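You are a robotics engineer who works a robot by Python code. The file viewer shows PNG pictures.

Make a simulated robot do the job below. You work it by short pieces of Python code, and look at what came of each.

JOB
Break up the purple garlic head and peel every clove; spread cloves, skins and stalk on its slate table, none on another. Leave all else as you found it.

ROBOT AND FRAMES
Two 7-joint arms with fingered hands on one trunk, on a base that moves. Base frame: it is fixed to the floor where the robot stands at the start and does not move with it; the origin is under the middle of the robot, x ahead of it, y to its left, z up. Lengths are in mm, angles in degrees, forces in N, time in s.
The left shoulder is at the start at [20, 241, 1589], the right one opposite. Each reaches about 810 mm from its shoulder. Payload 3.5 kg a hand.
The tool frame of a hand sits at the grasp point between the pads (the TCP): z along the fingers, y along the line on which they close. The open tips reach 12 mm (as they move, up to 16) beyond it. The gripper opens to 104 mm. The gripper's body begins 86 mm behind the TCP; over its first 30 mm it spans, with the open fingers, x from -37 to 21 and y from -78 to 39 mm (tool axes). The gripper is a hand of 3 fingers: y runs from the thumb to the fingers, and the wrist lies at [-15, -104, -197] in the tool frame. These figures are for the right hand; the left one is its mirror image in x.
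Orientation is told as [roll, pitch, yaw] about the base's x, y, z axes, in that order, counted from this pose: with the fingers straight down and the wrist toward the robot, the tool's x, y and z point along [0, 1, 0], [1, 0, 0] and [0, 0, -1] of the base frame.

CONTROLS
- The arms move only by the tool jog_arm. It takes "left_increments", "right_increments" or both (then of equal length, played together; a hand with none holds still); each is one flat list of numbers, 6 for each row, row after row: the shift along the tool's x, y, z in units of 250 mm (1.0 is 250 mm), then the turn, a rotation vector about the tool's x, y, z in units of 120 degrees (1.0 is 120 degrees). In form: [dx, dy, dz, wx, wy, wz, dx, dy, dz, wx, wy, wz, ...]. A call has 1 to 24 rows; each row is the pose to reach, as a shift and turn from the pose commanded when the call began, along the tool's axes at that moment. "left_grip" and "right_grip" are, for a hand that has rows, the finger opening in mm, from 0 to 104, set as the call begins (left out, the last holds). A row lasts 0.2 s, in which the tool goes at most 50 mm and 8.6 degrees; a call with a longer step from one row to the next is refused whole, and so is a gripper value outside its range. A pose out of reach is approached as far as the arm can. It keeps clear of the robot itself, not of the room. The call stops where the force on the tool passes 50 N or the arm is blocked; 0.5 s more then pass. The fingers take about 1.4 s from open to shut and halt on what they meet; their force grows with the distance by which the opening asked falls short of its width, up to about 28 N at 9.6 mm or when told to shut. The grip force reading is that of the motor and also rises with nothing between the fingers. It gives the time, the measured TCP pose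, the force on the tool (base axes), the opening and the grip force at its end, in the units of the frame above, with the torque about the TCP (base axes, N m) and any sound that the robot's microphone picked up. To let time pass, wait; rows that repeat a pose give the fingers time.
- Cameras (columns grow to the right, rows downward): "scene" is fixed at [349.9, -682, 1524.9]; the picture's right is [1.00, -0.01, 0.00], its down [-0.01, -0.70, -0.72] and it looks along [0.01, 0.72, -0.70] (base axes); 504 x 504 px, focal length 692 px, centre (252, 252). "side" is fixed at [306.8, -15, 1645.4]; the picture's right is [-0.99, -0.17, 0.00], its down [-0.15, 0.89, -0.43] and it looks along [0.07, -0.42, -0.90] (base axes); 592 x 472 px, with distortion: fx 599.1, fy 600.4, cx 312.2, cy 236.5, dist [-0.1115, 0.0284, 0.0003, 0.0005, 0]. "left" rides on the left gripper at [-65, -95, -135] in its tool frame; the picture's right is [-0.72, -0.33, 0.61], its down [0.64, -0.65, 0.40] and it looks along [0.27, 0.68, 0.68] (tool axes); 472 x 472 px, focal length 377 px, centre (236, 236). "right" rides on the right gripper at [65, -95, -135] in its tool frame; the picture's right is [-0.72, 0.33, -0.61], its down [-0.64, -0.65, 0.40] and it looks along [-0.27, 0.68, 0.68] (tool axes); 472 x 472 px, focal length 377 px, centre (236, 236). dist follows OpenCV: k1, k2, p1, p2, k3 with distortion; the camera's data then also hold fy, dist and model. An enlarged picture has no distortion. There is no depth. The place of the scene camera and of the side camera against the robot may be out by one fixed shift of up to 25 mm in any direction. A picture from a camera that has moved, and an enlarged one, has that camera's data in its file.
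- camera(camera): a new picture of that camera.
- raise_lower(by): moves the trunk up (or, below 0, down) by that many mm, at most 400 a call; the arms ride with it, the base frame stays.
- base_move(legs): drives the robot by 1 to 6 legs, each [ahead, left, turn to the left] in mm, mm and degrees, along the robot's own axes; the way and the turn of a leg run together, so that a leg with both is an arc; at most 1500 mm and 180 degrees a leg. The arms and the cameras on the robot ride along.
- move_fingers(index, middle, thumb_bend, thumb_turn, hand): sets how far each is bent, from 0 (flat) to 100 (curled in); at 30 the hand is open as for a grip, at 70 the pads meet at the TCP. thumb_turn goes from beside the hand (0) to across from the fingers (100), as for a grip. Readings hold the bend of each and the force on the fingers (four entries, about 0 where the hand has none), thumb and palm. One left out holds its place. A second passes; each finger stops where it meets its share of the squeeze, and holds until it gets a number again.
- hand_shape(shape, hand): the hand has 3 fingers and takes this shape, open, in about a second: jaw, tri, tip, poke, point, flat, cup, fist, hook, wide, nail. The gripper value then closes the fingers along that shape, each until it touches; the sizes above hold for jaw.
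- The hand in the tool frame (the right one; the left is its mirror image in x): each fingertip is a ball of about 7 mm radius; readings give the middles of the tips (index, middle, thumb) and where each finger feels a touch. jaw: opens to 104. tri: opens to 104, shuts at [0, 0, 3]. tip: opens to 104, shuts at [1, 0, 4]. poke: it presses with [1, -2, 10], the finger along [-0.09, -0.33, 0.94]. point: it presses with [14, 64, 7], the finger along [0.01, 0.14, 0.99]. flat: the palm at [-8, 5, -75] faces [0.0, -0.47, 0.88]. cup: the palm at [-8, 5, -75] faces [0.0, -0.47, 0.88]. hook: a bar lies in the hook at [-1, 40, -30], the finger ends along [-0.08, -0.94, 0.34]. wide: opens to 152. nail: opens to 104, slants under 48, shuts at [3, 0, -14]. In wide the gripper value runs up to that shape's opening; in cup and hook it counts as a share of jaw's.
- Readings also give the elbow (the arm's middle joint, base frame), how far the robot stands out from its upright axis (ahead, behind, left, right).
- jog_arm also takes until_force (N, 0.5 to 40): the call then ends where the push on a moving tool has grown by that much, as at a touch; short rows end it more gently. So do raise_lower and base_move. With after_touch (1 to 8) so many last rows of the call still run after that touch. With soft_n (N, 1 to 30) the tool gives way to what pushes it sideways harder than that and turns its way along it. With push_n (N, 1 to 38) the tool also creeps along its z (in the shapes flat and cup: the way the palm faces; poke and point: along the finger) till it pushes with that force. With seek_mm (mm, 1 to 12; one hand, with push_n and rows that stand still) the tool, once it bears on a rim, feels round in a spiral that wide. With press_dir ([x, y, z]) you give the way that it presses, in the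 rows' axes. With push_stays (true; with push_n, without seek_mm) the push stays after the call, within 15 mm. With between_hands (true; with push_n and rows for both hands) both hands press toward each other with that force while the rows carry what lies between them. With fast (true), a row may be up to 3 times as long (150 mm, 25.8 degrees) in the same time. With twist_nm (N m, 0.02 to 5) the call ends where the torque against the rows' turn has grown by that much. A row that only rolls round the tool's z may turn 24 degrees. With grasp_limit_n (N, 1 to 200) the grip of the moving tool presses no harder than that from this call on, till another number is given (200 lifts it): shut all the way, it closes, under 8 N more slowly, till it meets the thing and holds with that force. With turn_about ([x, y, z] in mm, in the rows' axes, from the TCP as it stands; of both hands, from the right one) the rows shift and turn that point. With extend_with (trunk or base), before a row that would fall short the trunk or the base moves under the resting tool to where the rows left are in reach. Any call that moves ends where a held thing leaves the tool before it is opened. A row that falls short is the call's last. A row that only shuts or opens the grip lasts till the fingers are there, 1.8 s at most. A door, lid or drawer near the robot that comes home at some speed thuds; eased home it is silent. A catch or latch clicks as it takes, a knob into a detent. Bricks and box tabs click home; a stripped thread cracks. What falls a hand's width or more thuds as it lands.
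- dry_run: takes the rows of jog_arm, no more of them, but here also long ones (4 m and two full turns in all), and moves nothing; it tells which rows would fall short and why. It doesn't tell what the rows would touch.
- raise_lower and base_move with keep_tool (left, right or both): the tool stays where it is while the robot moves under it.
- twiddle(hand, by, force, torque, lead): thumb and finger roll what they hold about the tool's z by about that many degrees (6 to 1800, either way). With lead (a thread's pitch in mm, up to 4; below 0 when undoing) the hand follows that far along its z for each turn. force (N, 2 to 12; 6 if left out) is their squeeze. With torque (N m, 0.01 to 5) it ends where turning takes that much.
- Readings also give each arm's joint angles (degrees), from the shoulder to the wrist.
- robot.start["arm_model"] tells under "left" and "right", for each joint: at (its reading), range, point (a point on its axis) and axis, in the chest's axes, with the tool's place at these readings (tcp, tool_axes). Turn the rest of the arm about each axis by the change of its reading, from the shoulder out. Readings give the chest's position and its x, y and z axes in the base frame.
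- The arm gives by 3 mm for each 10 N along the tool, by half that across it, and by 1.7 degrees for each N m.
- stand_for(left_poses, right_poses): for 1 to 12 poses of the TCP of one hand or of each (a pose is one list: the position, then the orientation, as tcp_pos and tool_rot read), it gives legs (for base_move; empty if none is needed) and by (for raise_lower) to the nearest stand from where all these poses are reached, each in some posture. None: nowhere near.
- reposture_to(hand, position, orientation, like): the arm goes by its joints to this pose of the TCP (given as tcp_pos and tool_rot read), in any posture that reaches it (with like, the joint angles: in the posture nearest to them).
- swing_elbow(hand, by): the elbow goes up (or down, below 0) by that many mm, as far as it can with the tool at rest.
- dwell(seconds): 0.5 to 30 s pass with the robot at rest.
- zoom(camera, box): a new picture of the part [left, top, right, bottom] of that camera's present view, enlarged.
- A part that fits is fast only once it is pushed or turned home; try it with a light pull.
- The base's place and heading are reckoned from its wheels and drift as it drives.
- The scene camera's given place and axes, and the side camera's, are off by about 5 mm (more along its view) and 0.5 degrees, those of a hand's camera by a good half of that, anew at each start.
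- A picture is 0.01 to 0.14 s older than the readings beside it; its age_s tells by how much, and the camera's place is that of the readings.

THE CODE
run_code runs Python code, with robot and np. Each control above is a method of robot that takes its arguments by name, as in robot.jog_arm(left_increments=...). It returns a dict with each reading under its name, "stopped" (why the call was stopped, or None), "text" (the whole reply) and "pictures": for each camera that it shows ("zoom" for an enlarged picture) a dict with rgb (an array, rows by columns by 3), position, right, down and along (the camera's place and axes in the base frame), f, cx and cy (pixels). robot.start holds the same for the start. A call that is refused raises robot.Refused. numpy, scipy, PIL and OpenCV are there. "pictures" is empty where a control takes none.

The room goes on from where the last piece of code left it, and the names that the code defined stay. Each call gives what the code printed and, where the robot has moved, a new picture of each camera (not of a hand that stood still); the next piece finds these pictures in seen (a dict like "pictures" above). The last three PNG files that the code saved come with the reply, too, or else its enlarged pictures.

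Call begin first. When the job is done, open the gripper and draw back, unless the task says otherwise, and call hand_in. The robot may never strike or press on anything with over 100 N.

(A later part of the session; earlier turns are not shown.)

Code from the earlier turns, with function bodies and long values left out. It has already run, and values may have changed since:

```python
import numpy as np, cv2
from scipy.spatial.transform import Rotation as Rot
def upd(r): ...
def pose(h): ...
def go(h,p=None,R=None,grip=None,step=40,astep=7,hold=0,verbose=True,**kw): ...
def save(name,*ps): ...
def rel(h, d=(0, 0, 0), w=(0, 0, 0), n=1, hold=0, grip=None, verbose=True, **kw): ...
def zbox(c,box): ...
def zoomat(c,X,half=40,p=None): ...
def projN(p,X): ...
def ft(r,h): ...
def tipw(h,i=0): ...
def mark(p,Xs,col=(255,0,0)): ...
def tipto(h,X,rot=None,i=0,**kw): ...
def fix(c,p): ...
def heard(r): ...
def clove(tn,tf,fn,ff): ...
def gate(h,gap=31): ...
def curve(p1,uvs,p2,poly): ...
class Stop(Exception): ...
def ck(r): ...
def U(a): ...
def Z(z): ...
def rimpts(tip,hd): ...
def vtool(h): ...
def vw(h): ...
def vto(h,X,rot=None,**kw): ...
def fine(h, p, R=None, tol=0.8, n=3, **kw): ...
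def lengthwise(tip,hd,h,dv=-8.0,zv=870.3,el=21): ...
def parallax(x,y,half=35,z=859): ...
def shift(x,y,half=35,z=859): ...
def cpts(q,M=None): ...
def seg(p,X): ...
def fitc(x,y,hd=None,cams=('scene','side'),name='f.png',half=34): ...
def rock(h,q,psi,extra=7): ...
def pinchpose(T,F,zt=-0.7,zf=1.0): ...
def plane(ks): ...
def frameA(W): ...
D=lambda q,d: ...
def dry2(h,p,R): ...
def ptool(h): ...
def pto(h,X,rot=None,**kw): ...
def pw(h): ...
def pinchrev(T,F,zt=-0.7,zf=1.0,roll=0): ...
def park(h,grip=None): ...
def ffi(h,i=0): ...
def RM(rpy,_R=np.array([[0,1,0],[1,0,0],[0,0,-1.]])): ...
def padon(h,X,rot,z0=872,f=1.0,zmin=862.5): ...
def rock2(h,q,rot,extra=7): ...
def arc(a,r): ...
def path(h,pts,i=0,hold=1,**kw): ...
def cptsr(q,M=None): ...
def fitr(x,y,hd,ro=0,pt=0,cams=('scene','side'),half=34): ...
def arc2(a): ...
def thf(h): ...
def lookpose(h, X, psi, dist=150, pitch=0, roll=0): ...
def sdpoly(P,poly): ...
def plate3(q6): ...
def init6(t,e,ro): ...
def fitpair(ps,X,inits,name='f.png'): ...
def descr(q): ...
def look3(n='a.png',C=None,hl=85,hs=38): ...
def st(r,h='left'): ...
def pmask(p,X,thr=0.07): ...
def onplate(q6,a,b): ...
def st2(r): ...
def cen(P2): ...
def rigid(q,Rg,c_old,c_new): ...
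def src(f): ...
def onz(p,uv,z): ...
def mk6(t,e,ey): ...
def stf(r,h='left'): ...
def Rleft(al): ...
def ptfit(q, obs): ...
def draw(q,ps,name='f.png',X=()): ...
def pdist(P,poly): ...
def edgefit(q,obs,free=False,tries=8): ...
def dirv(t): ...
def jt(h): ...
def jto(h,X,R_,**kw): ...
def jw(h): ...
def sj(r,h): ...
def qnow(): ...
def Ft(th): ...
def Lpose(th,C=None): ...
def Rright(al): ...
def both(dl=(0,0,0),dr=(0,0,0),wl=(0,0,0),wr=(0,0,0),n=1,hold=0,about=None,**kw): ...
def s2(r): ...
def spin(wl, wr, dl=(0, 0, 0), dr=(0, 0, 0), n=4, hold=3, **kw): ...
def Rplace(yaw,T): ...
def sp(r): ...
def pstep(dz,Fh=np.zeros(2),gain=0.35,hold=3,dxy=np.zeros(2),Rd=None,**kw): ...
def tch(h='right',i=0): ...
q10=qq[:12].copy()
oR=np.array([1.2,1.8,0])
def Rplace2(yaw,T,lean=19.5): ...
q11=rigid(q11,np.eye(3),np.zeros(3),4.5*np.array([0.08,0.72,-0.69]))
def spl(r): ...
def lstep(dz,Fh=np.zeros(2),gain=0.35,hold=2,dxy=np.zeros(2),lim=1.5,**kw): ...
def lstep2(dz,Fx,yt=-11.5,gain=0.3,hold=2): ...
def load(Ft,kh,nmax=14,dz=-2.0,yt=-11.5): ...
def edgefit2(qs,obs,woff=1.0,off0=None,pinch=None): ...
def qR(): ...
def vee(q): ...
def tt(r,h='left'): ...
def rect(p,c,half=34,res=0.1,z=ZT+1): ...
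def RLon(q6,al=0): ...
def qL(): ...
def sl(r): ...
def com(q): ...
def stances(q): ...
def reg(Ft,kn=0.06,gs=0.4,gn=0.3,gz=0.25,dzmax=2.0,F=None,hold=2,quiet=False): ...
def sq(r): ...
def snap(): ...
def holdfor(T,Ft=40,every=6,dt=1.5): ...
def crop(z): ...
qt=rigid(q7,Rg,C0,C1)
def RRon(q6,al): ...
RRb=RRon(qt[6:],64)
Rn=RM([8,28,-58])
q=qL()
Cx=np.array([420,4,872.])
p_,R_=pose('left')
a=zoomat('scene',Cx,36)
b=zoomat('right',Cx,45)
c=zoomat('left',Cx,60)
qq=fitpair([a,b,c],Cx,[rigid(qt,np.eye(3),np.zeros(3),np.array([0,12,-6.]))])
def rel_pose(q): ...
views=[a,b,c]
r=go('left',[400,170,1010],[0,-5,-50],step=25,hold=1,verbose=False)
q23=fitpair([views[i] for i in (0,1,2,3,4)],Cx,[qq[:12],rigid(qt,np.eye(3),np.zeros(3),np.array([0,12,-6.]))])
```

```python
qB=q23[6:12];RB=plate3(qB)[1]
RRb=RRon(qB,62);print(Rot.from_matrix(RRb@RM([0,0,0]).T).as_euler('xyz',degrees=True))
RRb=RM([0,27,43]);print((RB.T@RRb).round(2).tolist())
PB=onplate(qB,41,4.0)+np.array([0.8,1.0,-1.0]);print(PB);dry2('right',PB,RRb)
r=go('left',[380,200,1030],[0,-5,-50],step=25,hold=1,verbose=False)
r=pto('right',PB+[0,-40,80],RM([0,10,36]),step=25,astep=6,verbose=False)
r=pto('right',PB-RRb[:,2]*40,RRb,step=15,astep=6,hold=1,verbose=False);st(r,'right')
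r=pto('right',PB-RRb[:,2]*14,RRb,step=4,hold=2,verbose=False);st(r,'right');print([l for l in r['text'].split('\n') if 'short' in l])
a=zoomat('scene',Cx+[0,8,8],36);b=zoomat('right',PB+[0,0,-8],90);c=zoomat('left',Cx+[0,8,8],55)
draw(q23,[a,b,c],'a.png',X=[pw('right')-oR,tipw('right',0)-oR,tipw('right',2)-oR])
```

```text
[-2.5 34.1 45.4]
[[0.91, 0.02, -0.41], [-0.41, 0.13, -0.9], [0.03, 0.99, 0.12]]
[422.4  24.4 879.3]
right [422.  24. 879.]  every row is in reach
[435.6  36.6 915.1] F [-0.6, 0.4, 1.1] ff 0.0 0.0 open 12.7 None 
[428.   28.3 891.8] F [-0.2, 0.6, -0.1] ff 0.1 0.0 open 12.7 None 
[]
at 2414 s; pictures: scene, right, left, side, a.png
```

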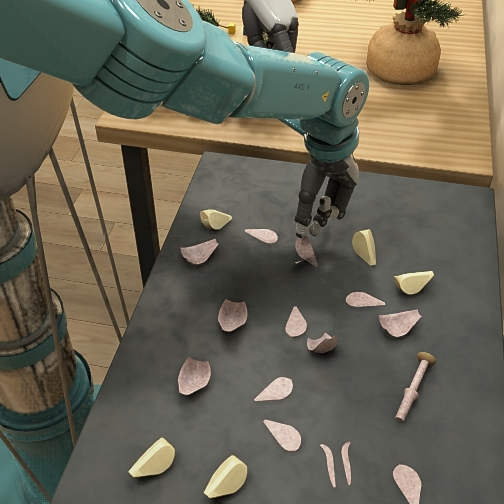

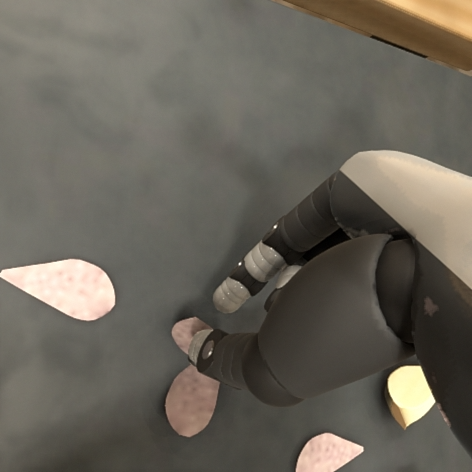

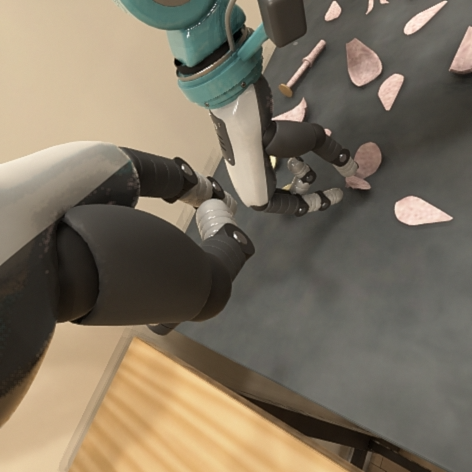

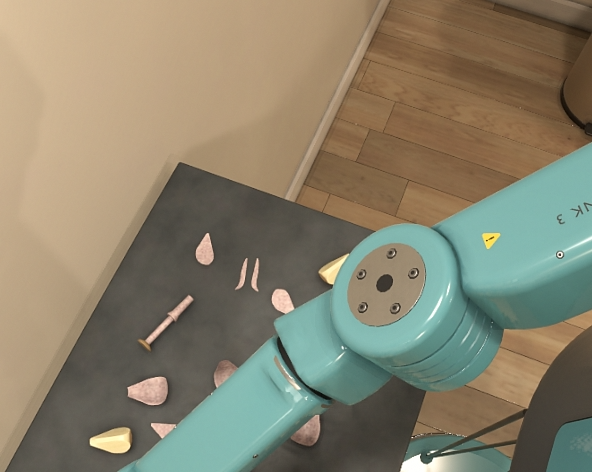

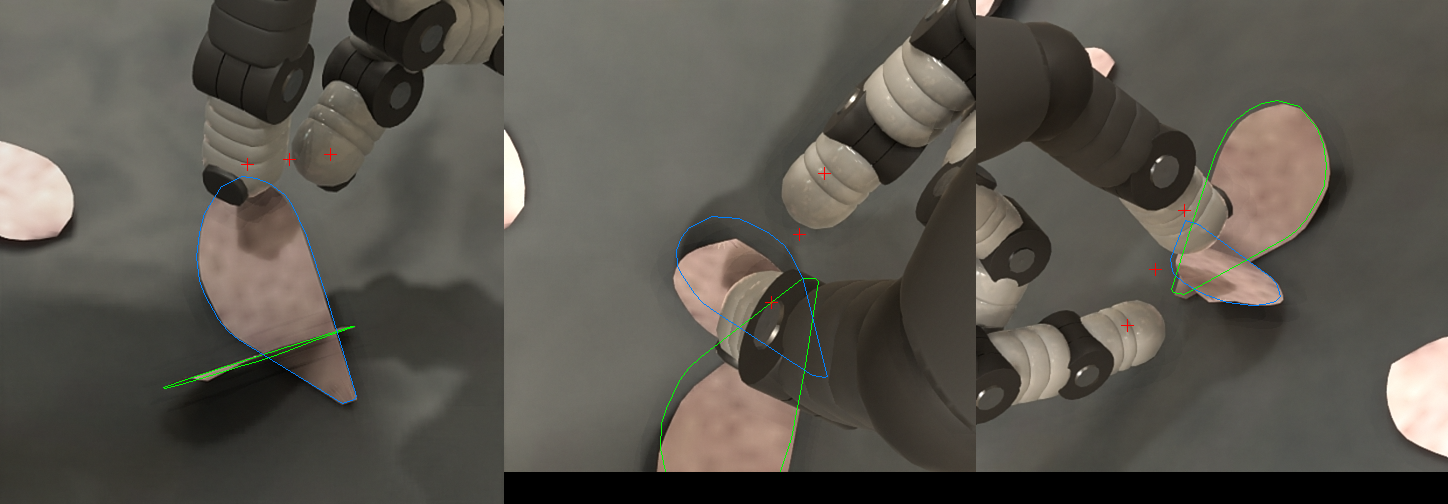

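```python
PB=onplate(qB,41,4.0)+np.array([1.2,1.5,-0.5])
r=pto('right',PB,RRb,step=2.5,hold=2,until_force=3,verbose=False);st(r,'right')
r=pto('right',PB,RRb,step=2.5,hold=1,verbose=False);st(r,'right')
r=rel('right',n=1,hold=8,grip=0,grasp_limit_n=3,verbose=False);st(r,'right');tt(r,'right')
pR,RR=pose('right');q4=q23[:12].copy()
r=rel('right',(0,0,25),n=8,hold=2,verbose=False);st(r,'right');tt(r,'right')
q=qR();Cy=Cx+[0,8,28]
a=zoomat('scene',Cy,36);b=zoomat('right',Cy,100);c=zoomat('left',Cy,55)
draw(q,[a,b,c],'a.png',X=[pw('right')-oR])
```

```text
[421.   25.3 880.2] F [0.3, 0.1, 0.2] ff 0.0 0.0 open 12.7 None 
[425.1  24.4 878.9] F [-0.3, 0.4, 0.1] ff 0.0 0.1 open 12.7 None 
[423.2  24.8 880.7] F [-0.4, -0.6, 0.0] ff 2.8 2.7 open 0.0 None 
   tips [[2.3, 3.1, 2.9], [-9.2, -3.6, -52.3], [0.6, -8.2, 2.8]] touch [[2.7, -0.7, 3.7], None, [1.6, -1.9, 3.8]] gripF 2.6
[423.   25.  906.5] F [-0.2, 0.3, -0.7] ff 2.8 2.7 open 0.0 None 
   tips [[2.3, 3.1, 2.9], [-9.2, -3.6, -52.3], [0.6, -5.7, 3.1]] touch [[2.9, 0.4, 3.7], None, [1.0, 0.3, 3.1]] gripF 2.8
at 2421 s; pictures: scene, right, side, a.png
```

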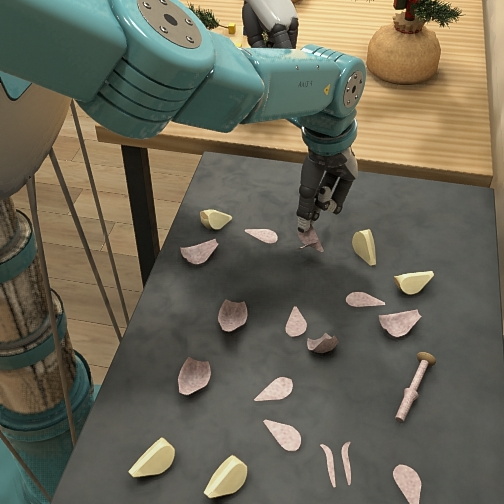

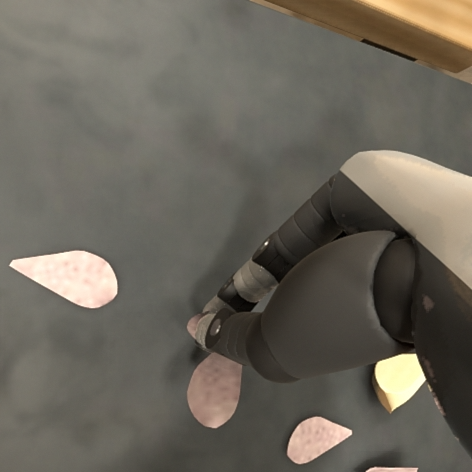

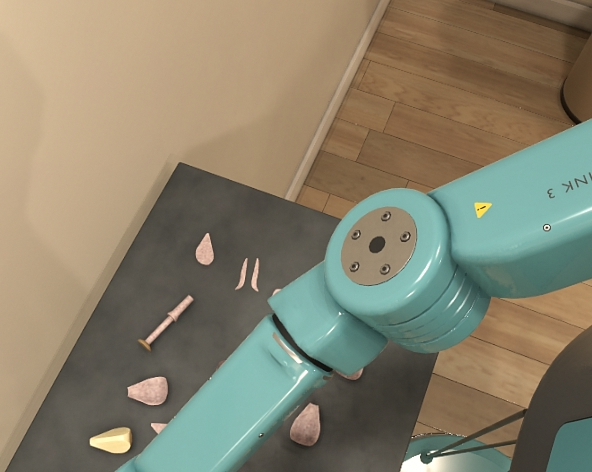

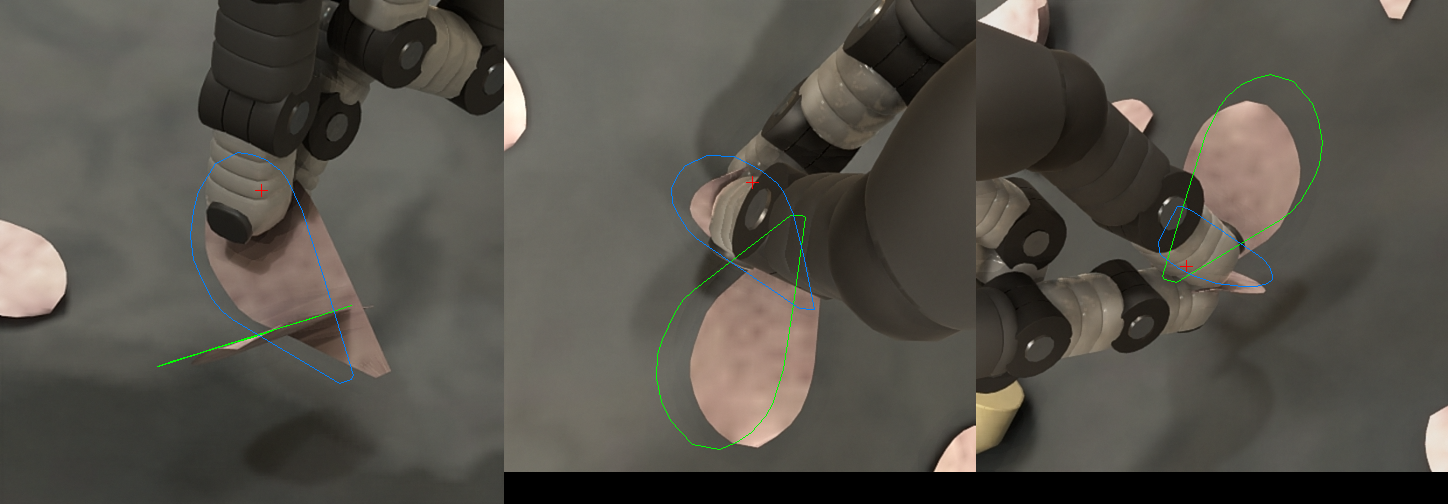

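```python
q4=rigid(q4,Rot.from_rotvec(plate3(q4[6:])[1][:,2]*np.radians(0)).as_matrix(),pR,pR+np.array([3,0,0.]))
def frameB(q):
    RA_=plate3(q[:6])[1];RB_=plate3(q[6:12])[1]
    s=np.cross(RA_[:,2],RB_[:,2]);s/=np.linalg.norm(s);s*=np.sign(s@RB_[:,1])
    u=RB_[:,0]-s*(s@RB_[:,0]);u/=np.linalg.norm(u)
    return np.stack([u,s,np.cross(u,s)],1)
def placeB(q,lean,yaw,T):
    u=np.array([np.sin(np.radians(lean)),0,np.cos(np.radians(lean))]);s=np.array([0,-1.,0])
    Ft=Rot.from_euler('z',yaw,degrees=True).as_matrix()@np.stack([u,s,np.cross(u,s)],1)
    Rg=Ft@frameB(q).T;p_,R_=pose('right');t0=onplate(q[6:12],0.4,-1)
    return np.array(T)+oR+Rg@(p_-oR-t0),Rg@R_
p_,R_=placeB(qR(),20,8,[418,5,872.])
print(p_,Rot.from_matrix(R_@RM([0,0,0]).T).as_euler('xyz',degrees=True),'wrist',p_+R_@[-15,-104,-197]);dry2('right',p_,R_)
r=rel('right',(0,-5,12),n=2,verbose=False)
r=go('right',p_,R_,step=5,astep=5,hold=2,verbose=False);st(r,'right');print([l for l in r['text'].split('\n') if 'short' in l])
r=tipto('left',[385,70,960],[0,-9,-40],step=20,hold=1,verbose=False,until_force=5)
q=qR();Cx=np.array([415,8,888.])
a=zoomat('scene',Cx,36);b=zoomat('right',Cx,100);c=zoomat('left',Cx,55)
draw(q,[a,b,c],'a.png',X=[pw('right')-oR]);save('b.png',a,b,c)
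```

```text
[432.2  17.  910.8] [42.3 16.3  1.3] wrist [ 373.6 -128.1 1070. ]
right [432.  17. 911.]  every row is in reach
[431.2  20.6 909.3] F [0.7, -0.3, -0.5] ff 2.3 2.3 open 0.0 None 
[]
at 2434 s; pictures: scene, right, left, side, a.png, b.png
```

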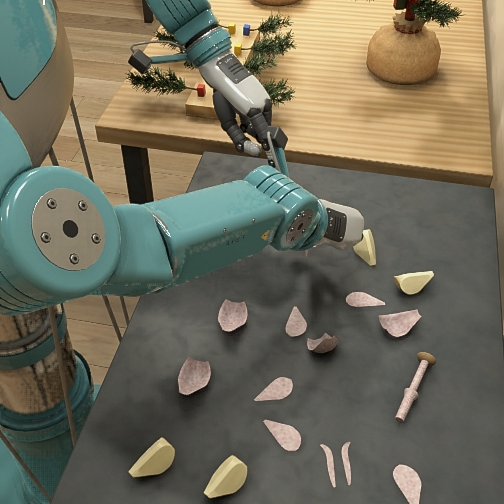

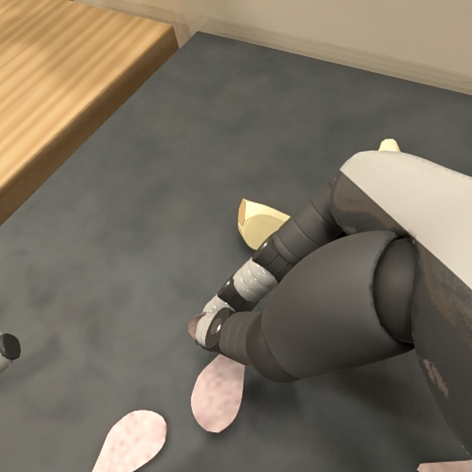

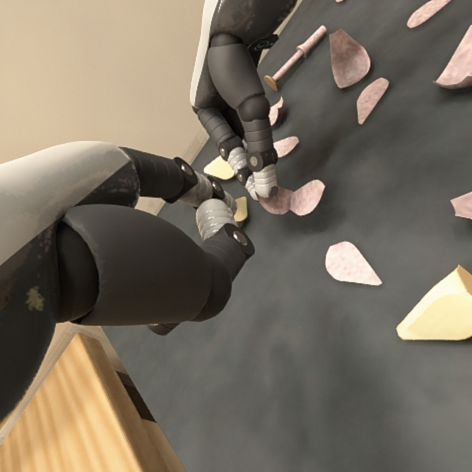

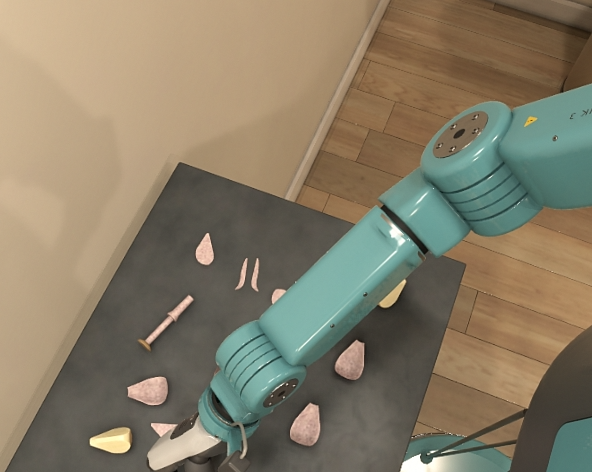

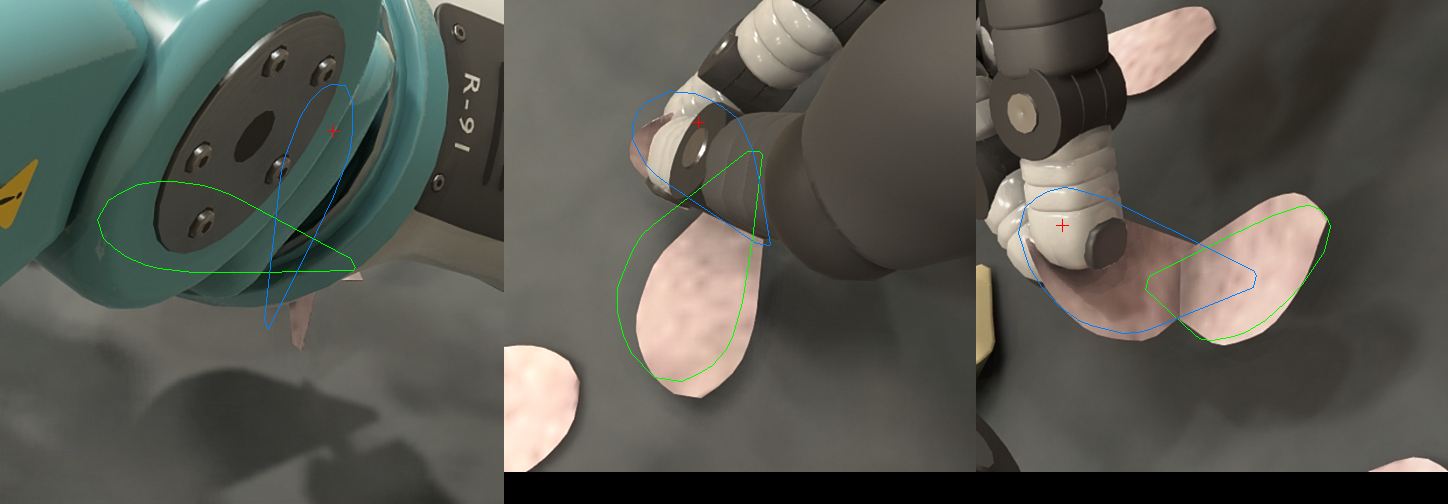

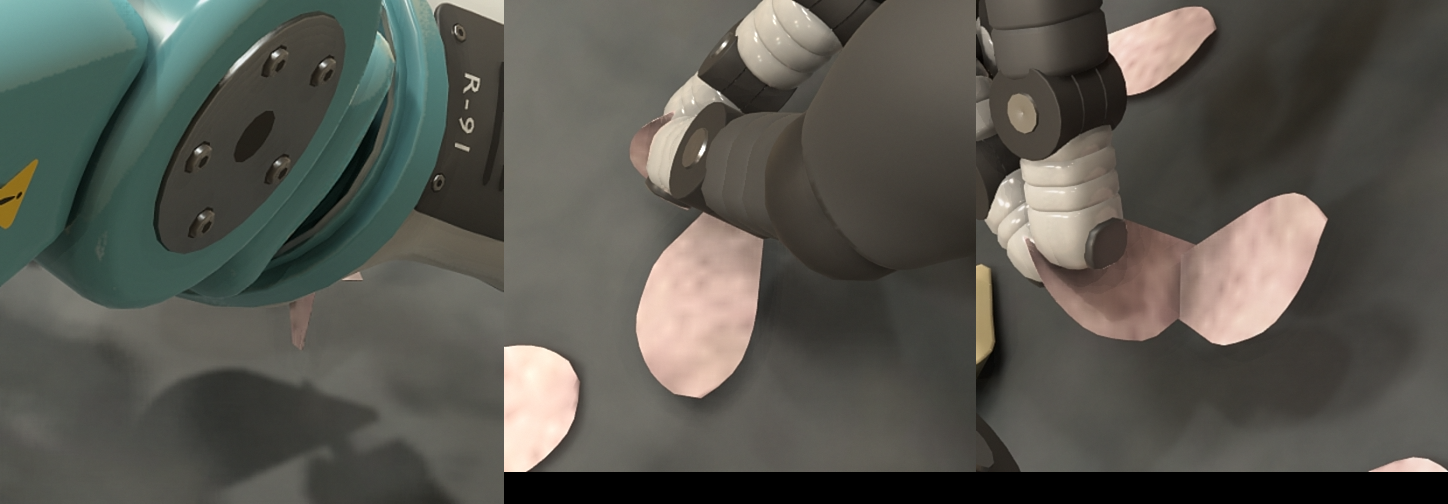

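```python
obs=[(1,a,[(293,347),(302,349),(290,310),(313,297),(308,325)]),(0,a,[(362,279),(344,281),(360,272)]),
(0,b,[(197,215),(160,255),(140,285),(132,320),(140,355),(155,380),(175,394),(197,397),(225,372),(245,340),(254,300),(259,240)]),
(1,b,[(168,113),(150,119),(132,132),(126,150),(132,168),(142,178)]),
(1,c,[(148,218),(185,231),(220,245),(202,319),(185,333),(165,341),(130,335),(100,317),(72,290),(60,262),(53,240)]),
(0,c,[(220,245),(260,218),(295,197),(318,193),(338,202),(351,219),(335,265),(310,310),(285,335),(248,345),(228,340),(202,319)])]
q24=edgefit2([q,rigid(q,Rot.from_euler('xy',[-8,-8],degrees=True).as_matrix(),pw('right'),pw('right'))],obs,woff=0.7,off0=[-0.8,3.3,-1.2,0]);descr(q24);draw(q24,[a,b,c],'a.png')
RB=plate3(q24[6:])[1];print('pinch in B',RB.T@(pw('right')-oR-q24[6:9]),frameB(q24).T.round(2).tolist())
pR,RR=pose('right');q4=q24.copy()
p_,R_=placeB(qR(),20,-18,[420,0,866.])
print(p_,Rot.from_matrix(R_@RM([0,0,0]).T).as_euler('xyz',degrees=True),'wrist',p_+R_@[-15,-104,-197]);dry2('right',p_,R_)
```

```text
rms 0.74 [-1.7  5.2 -0.4 -0.3]
P tip [438.7  10.  879.2] ex [-0.99, 0.01, 0.14] ey [0.01, -0.99, 0.15] n [0.14, 0.15, 0.98] zmin 878.9 zmax 886.8 cross at 13.5 [425.4  10.1 881. ] seam in plate [-0.2, 0.98, 0.0]
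Q tip [423.1   1.1 869.4] ex [0.19, 0.51, 0.84] ey [0.3, -0.84, 0.45] n [0.94, 0.16, -0.31] zmin 869.0 zmax 912.9 cross at 14.2 [425.8   8.3 881.3] seam in plate [-0.36, 0.93, 0.0]
seam dir [0.21, -0.97, 0.12] angle 81.19890977807665
pinch in B [43.7  4.7 -3.5] [[0.28, 0.17, 0.94], [0.21, -0.97, 0.12], [0.94, 0.16, -0.31]]
[435.    4.5 907.5] [ 49.2  19.3 -26.9] wrist [ 310.3 -110.6 1052.5]
right [435.   5. 907.]  every row is in reach
at 2434 s; pictures: scene, side, a.png
```

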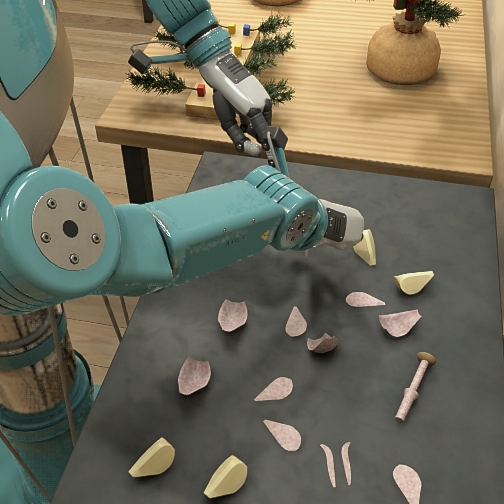

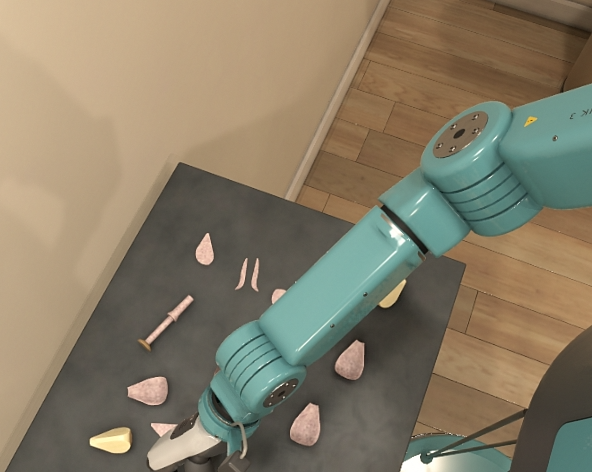

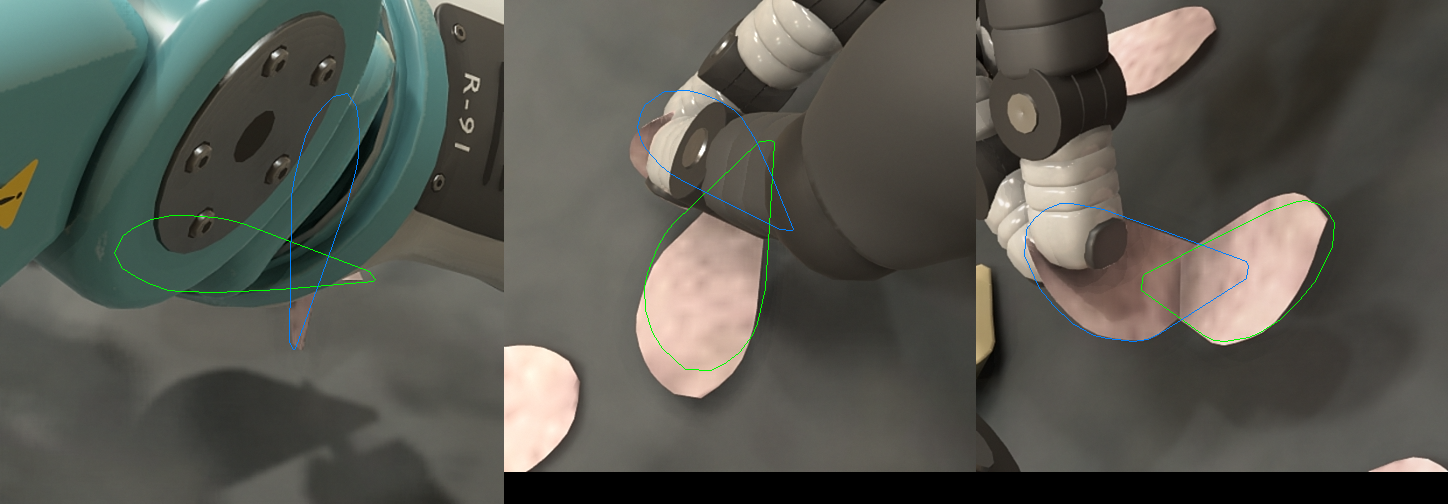

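```python
r=tipto('left',[395,85,965],[0,-9,-62],step=20,hold=1,verbose=False,until_force=5)
r=go('right',p_,R_,step=3,astep=4,hold=2,verbose=False);st(r,'right');print([l for l in r['text'].split('\n') if 'short' in l])
q=qR();Cx=np.array([418,5,884.])
a=zoomat('scene',Cx,36);b=zoomat('right',Cx,100);c=zoomat('left',Cx,55)
draw(q,[a,b,c],'a.png',X=[pw('right')-oR]);save('b.png',a,b,c)
```

```text
[434.2   8.1 905.3] F [0.5, 0.3, -0.4] ff 2.9 2.7 open 0.0 None 
[]
at 2438 s; pictures: scene, right, left, side, a.png, b.png
```

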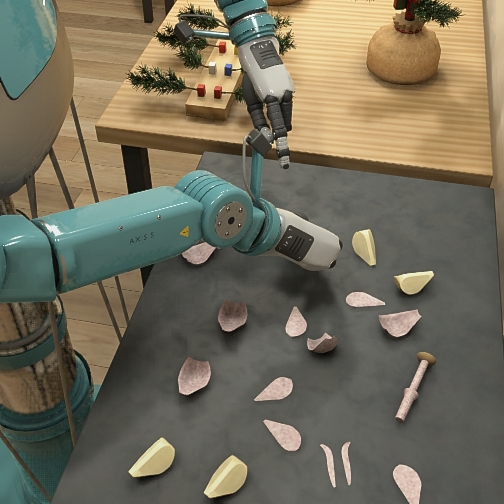

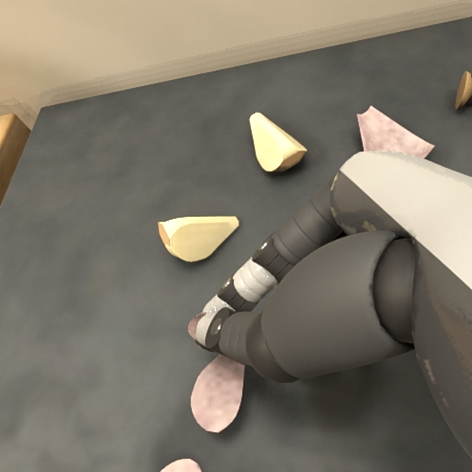

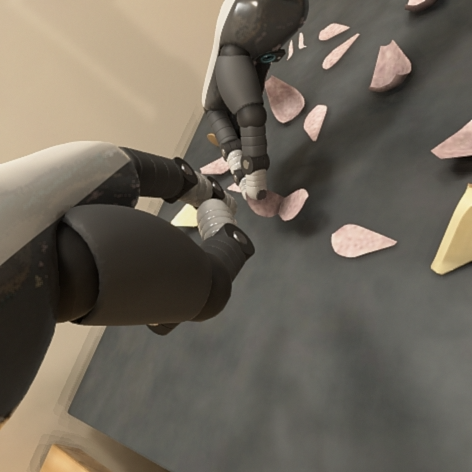

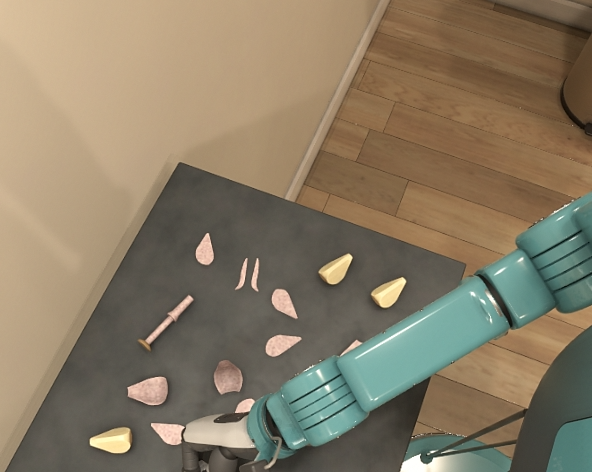

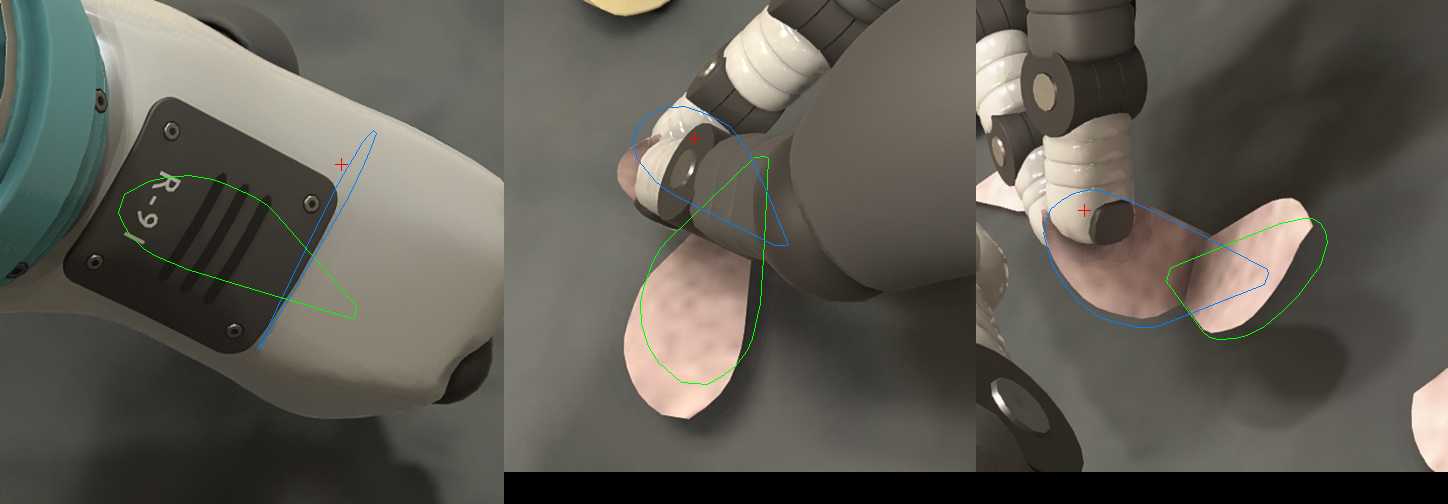

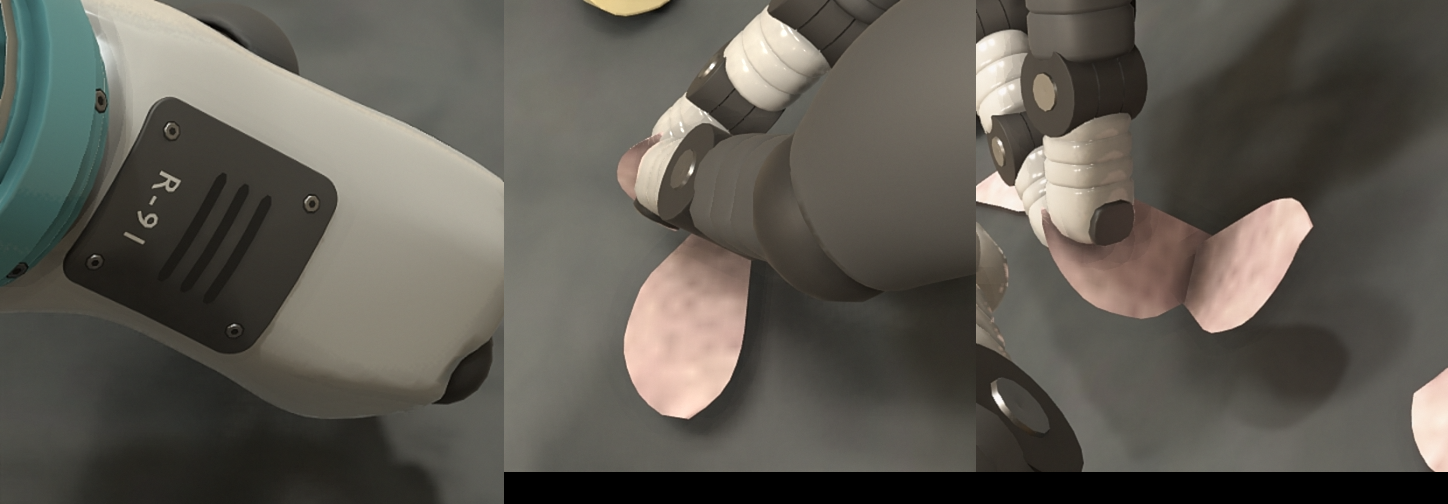

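```python
Rv2=RM([-10,-20,-100]);P2=np.array([470,140,975.]);print('cam',P2+Rv2@[-65,-95,-135],'wrist',P2+Rv2@[15,-104,-197]);dry2('left',P2,Rv2)
r=go('left',P2,Rv2,step=20,hold=2,verbose=False,until_force=5)
c2=zoomat('left',Cx,50)
draw(q,[c2],'a.png',X=[pw('right')-oR]);save('b.png',c2)
```

```text
cam [ 454.1  283.5 1078. ] wrist [ 546.6  292.2 1119.3]
left [470. 140. 975.]  left hand would fall short: row 6 (row 6: the arm is stretched; short by 13.0 mm and 5.0 degrees; the last pose is in reach with the trunk moved by -150.0 mm; with extend
at 2445 s; pictures: scene, left, side, a.png, b.png
```

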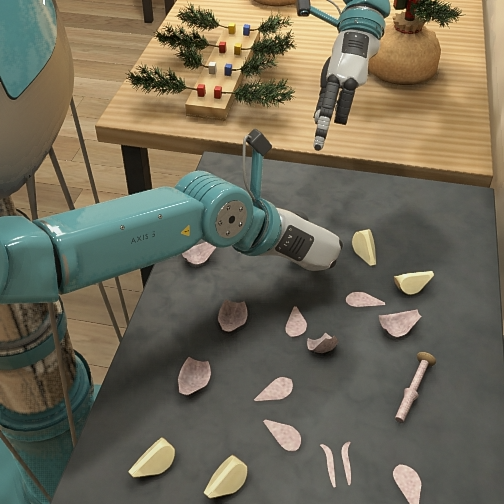

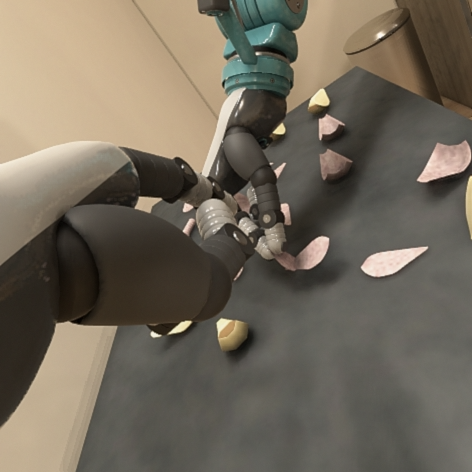

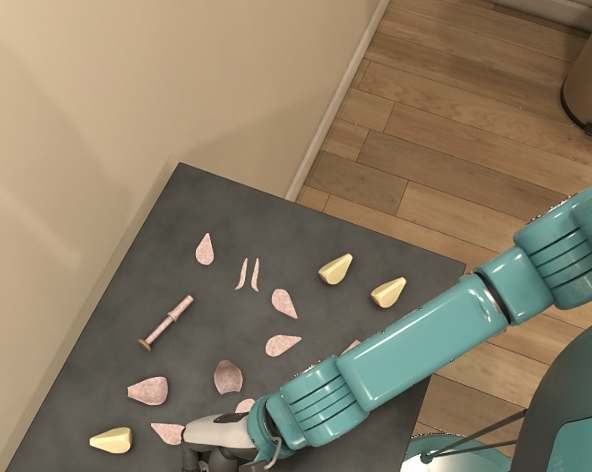

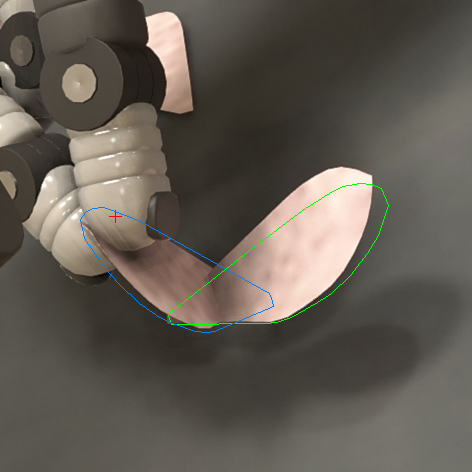

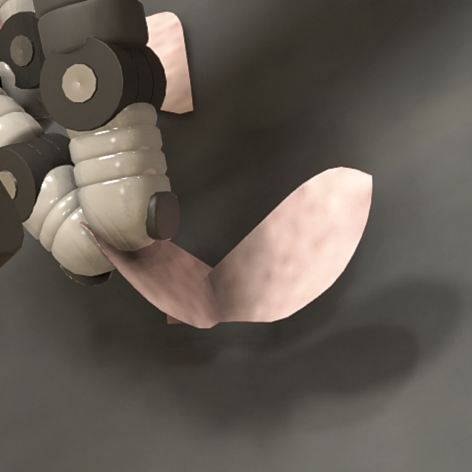

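```python
r=tipto('left',[395,75,955],[0,-9,-62],step=20,hold=1,verbose=False,until_force=5)
obs=[(0,c,[(236,235),(275,211),(300,200),(315,198),(328,208),(337,225),(315,262),(290,300),(265,322),(238,333),(225,325),(209,303)]),
(1,c,[(160,203),(195,216),(235,235),(209,303),(190,314),(165,318),(130,309),(100,290),(75,255),(66,215)]),
(0,c2,[(213,268),(250,232),(295,192),(325,171),(342,167),(372,176),(370,215),(355,258),(325,292),(295,313),(270,321),(222,322),(167,323),(167,315)]),
(1,c2,[(172,241),(213,268),(205,328),(175,316),(140,288),(110,255),(85,225)]),
(0,b,[(192,236),(155,265),(130,300),(120,345),(128,380),(145,405),(163,416),(186,418),(210,397),(232,365),(243,320),(247,262)]),
(1,b,[(157,135),(138,142),(118,157),(113,172),(120,190),(131,199)])]
qold=rigid(q11,plate3(q[6:])[1]@plate3(q11[6:])[1].T,q11[6:9],q[6:9])
res=[]
for q0 in (q,qold):
    qf=edgefit2([q0],obs,woff=0.7,off0=[0,0,0,3.5]);descr(qf);res.append(qf)
    print('pinch in B',plate3(qf[6:])[1].T@(pw('right')-oR-qf[6:9]),frameB(qf).T.round(2).tolist())
draw(res[0],[c,c2,b],'a.png');draw(res[1],[c,c2,b],'b.png')
```

```text
rms 1.02 [ 0.1  2.  -1.4  6.2]
P tip [435.5  -1.4 878. ] ex [-0.86, 0.47, 0.21] ey [-0.47, -0.88, 0.05] n [0.21, -0.05, 0.98] zmin 878.0 zmax 888.8 cross at 13.5 [424.    4.9 880.9] seam in plate [-0.2, 0.98, -0.0]
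Q tip [417.3  -0.4 868.6] ex [0.43, 0.25, 0.87] ey [-0.14, -0.93, 0.34] n [0.89, -0.27, -0.37] zmin 868.5 zmax 913.0 cross at 14.2 [423.5   3.2 880.9] seam in plate [-0.36, 0.93, -0.0]
seam dir [-0.29, -0.96, 0.01] angle 81.19890977807665
pinch in B [40.3  4.3 -1.3] [[0.35, -0.1, 0.93], [-0.29, -0.96, 0.01], [0.89, -0.27, -0.37]]
rms 0.96 [-0.2  2.3 -1.   5.5]
P tip [435.6  -0.2 878.8] ex [-0.87, 0.44, 0.22] ey [-0.44, -0.9, 0.09] n [0.24, -0.02, 0.97] zmin 878.7 zmax 890.1 cross at 12.7 [424.5   5.5 881.6] seam in plate [-0.03, 1.0, -0.0]
Q tip [418.6   0.3 868.2] ex [0.36, 0.27, 0.89] ey [-0.31, -0.87, 0.38] n [0.88, -0.42, -0.23] zmin 868.0 zmax 914.2 cross at 15.0 [424.    4.3 881.7] seam in plate [-0.32, 0.95, -0.0]
seam dir [-0.41, -0.91, 0.08] angle 89.49094747400783
pinch in B [40.   4.7  1.6] [[0.25, -0.02, 0.97], [-0.41, -0.91, 0.08], [0.88, -0.42, -0.23]]
at 2452 s; pictures: scene, left, side, a.png, b.png
```

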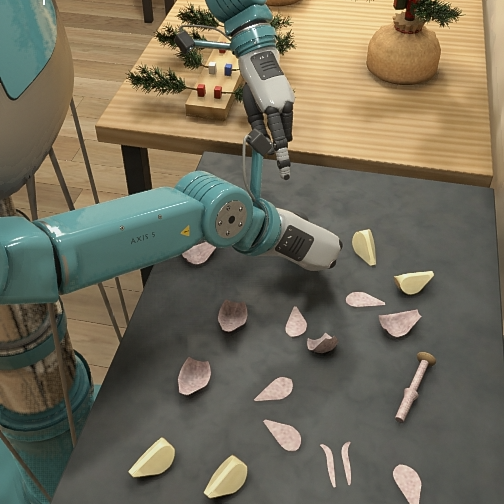

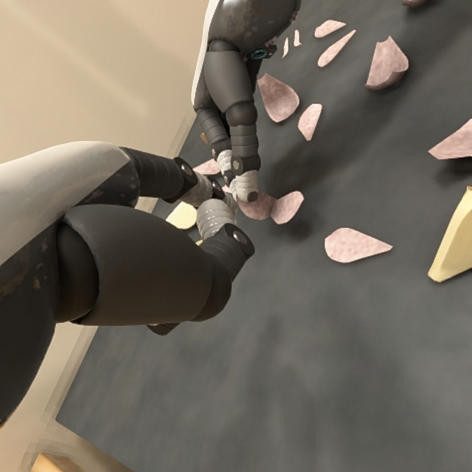

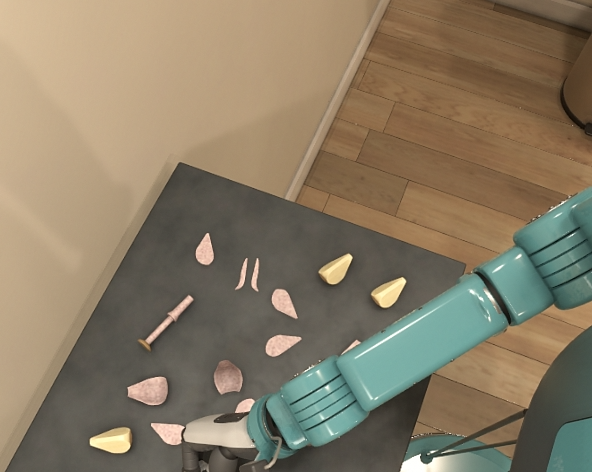

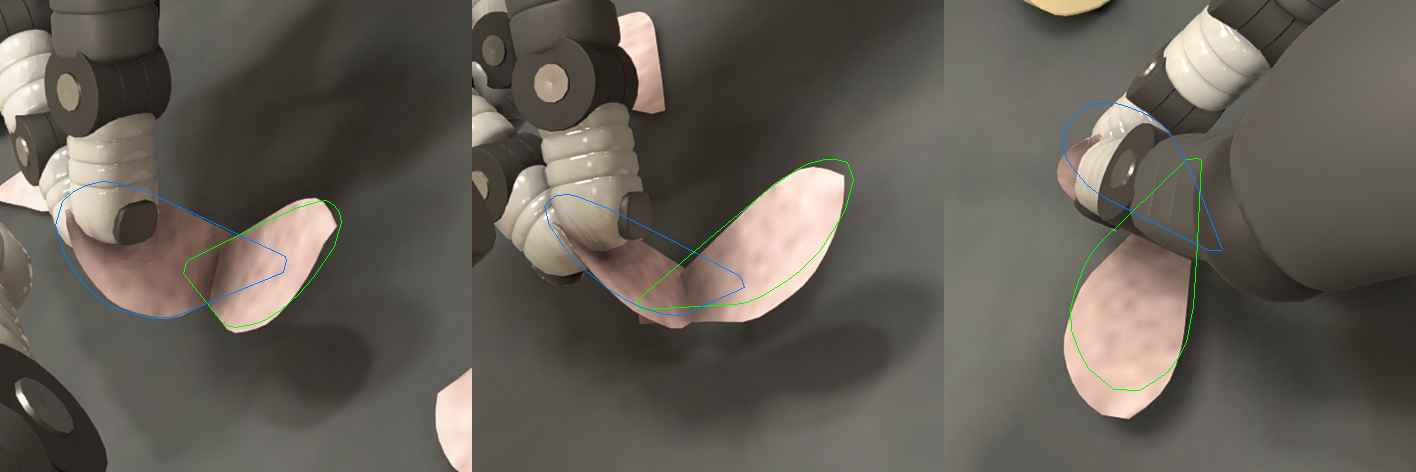

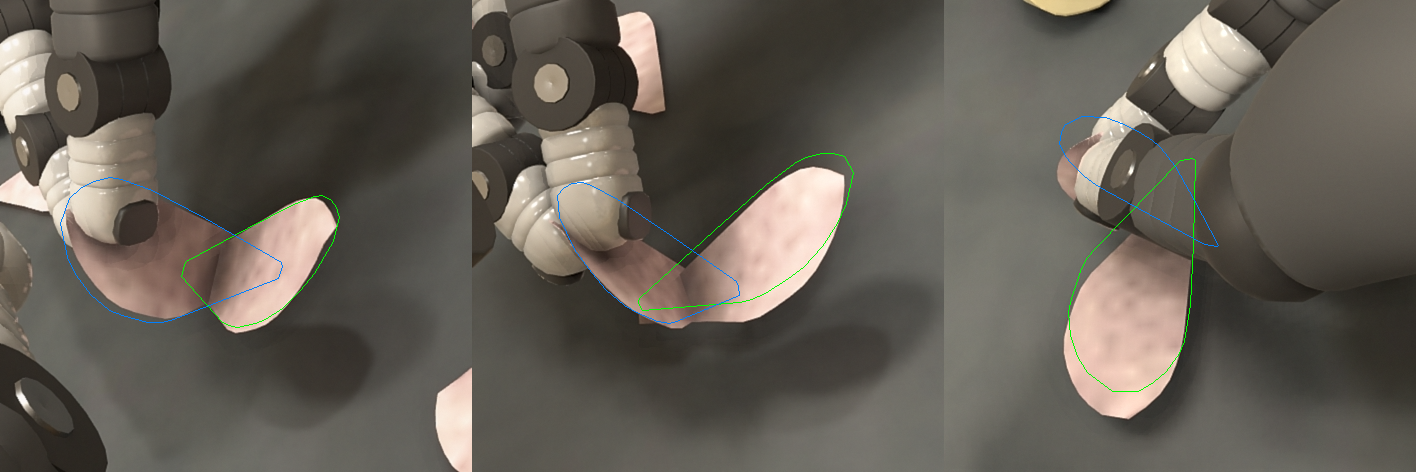

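```python
nH=np.array([0.94,-0.35]);sH=np.array([0.35,0.94])
r=rel('right',np.r_[np.zeros(2),-2],w=np.r_[sH*3.5,0],n=2,hold=1,verbose=False);st(r,'right')
r=rel('right',(0,0,-10),n=20,until_force=1.6,verbose=False);st(r,'right')
r=rel('right',(0,0,-0.8),n=2,hold=1,verbose=False);st(r,'right')
pR0=pw('right')
Tt=np.array([418.3,1.3])-nH*2.5+(pR0[:2]-[434.2,8.1]);print(Tt)
Pp=np.r_[Tt+nH*0.5+sH*1.0,882.]
r=tipto('left',Pp+np.r_[-nH*16+sH*10,26],[0,-9,-56],step=10,hold=1,verbose=False,until_force=4);print(tipw('left'),r['stopped'])
r=tipto('left',Pp+np.r_[-nH*5+sH*1,7],[0,-9,-56],step=3,hold=2,verbose=False,until_force=3);print(tipw('left'),r['stopped'],r['left_wrist_force'],r['right_wrist_force'])
b=zoomat('right',Cx,100);c=zoomat('left',Cx,60);a=zoomat('scene',Cx+[0,0,30],60)
save('b.png',*[mark(p,[tipw('left')]) for p in (a,b,c)])
```

```text
[433.6   6.3 903.7] F [-0.5, 0.1, 0.6] ff 2.6 2.6 open 0.0 None 
[435.3   7.7 898. ] F [-0.1, 0.5, 0.6] ff 2.5 2.7 open 0.0 None stopped in row 20 (right hand): the force on the tool change
[435.1   6.7 897.8] F [1.2, 0.3, 2.5] ff 2.5 2.6 open 0.0 None 
[416.8   0.7]
[404.4  17.  907.5] None
[415.1   4.6 890. ] None [-1.7, 0.4, -0.4] [2.1, -1.0, 1.7]
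at 2467 s; pictures: scene, right, left, side, b.png
```

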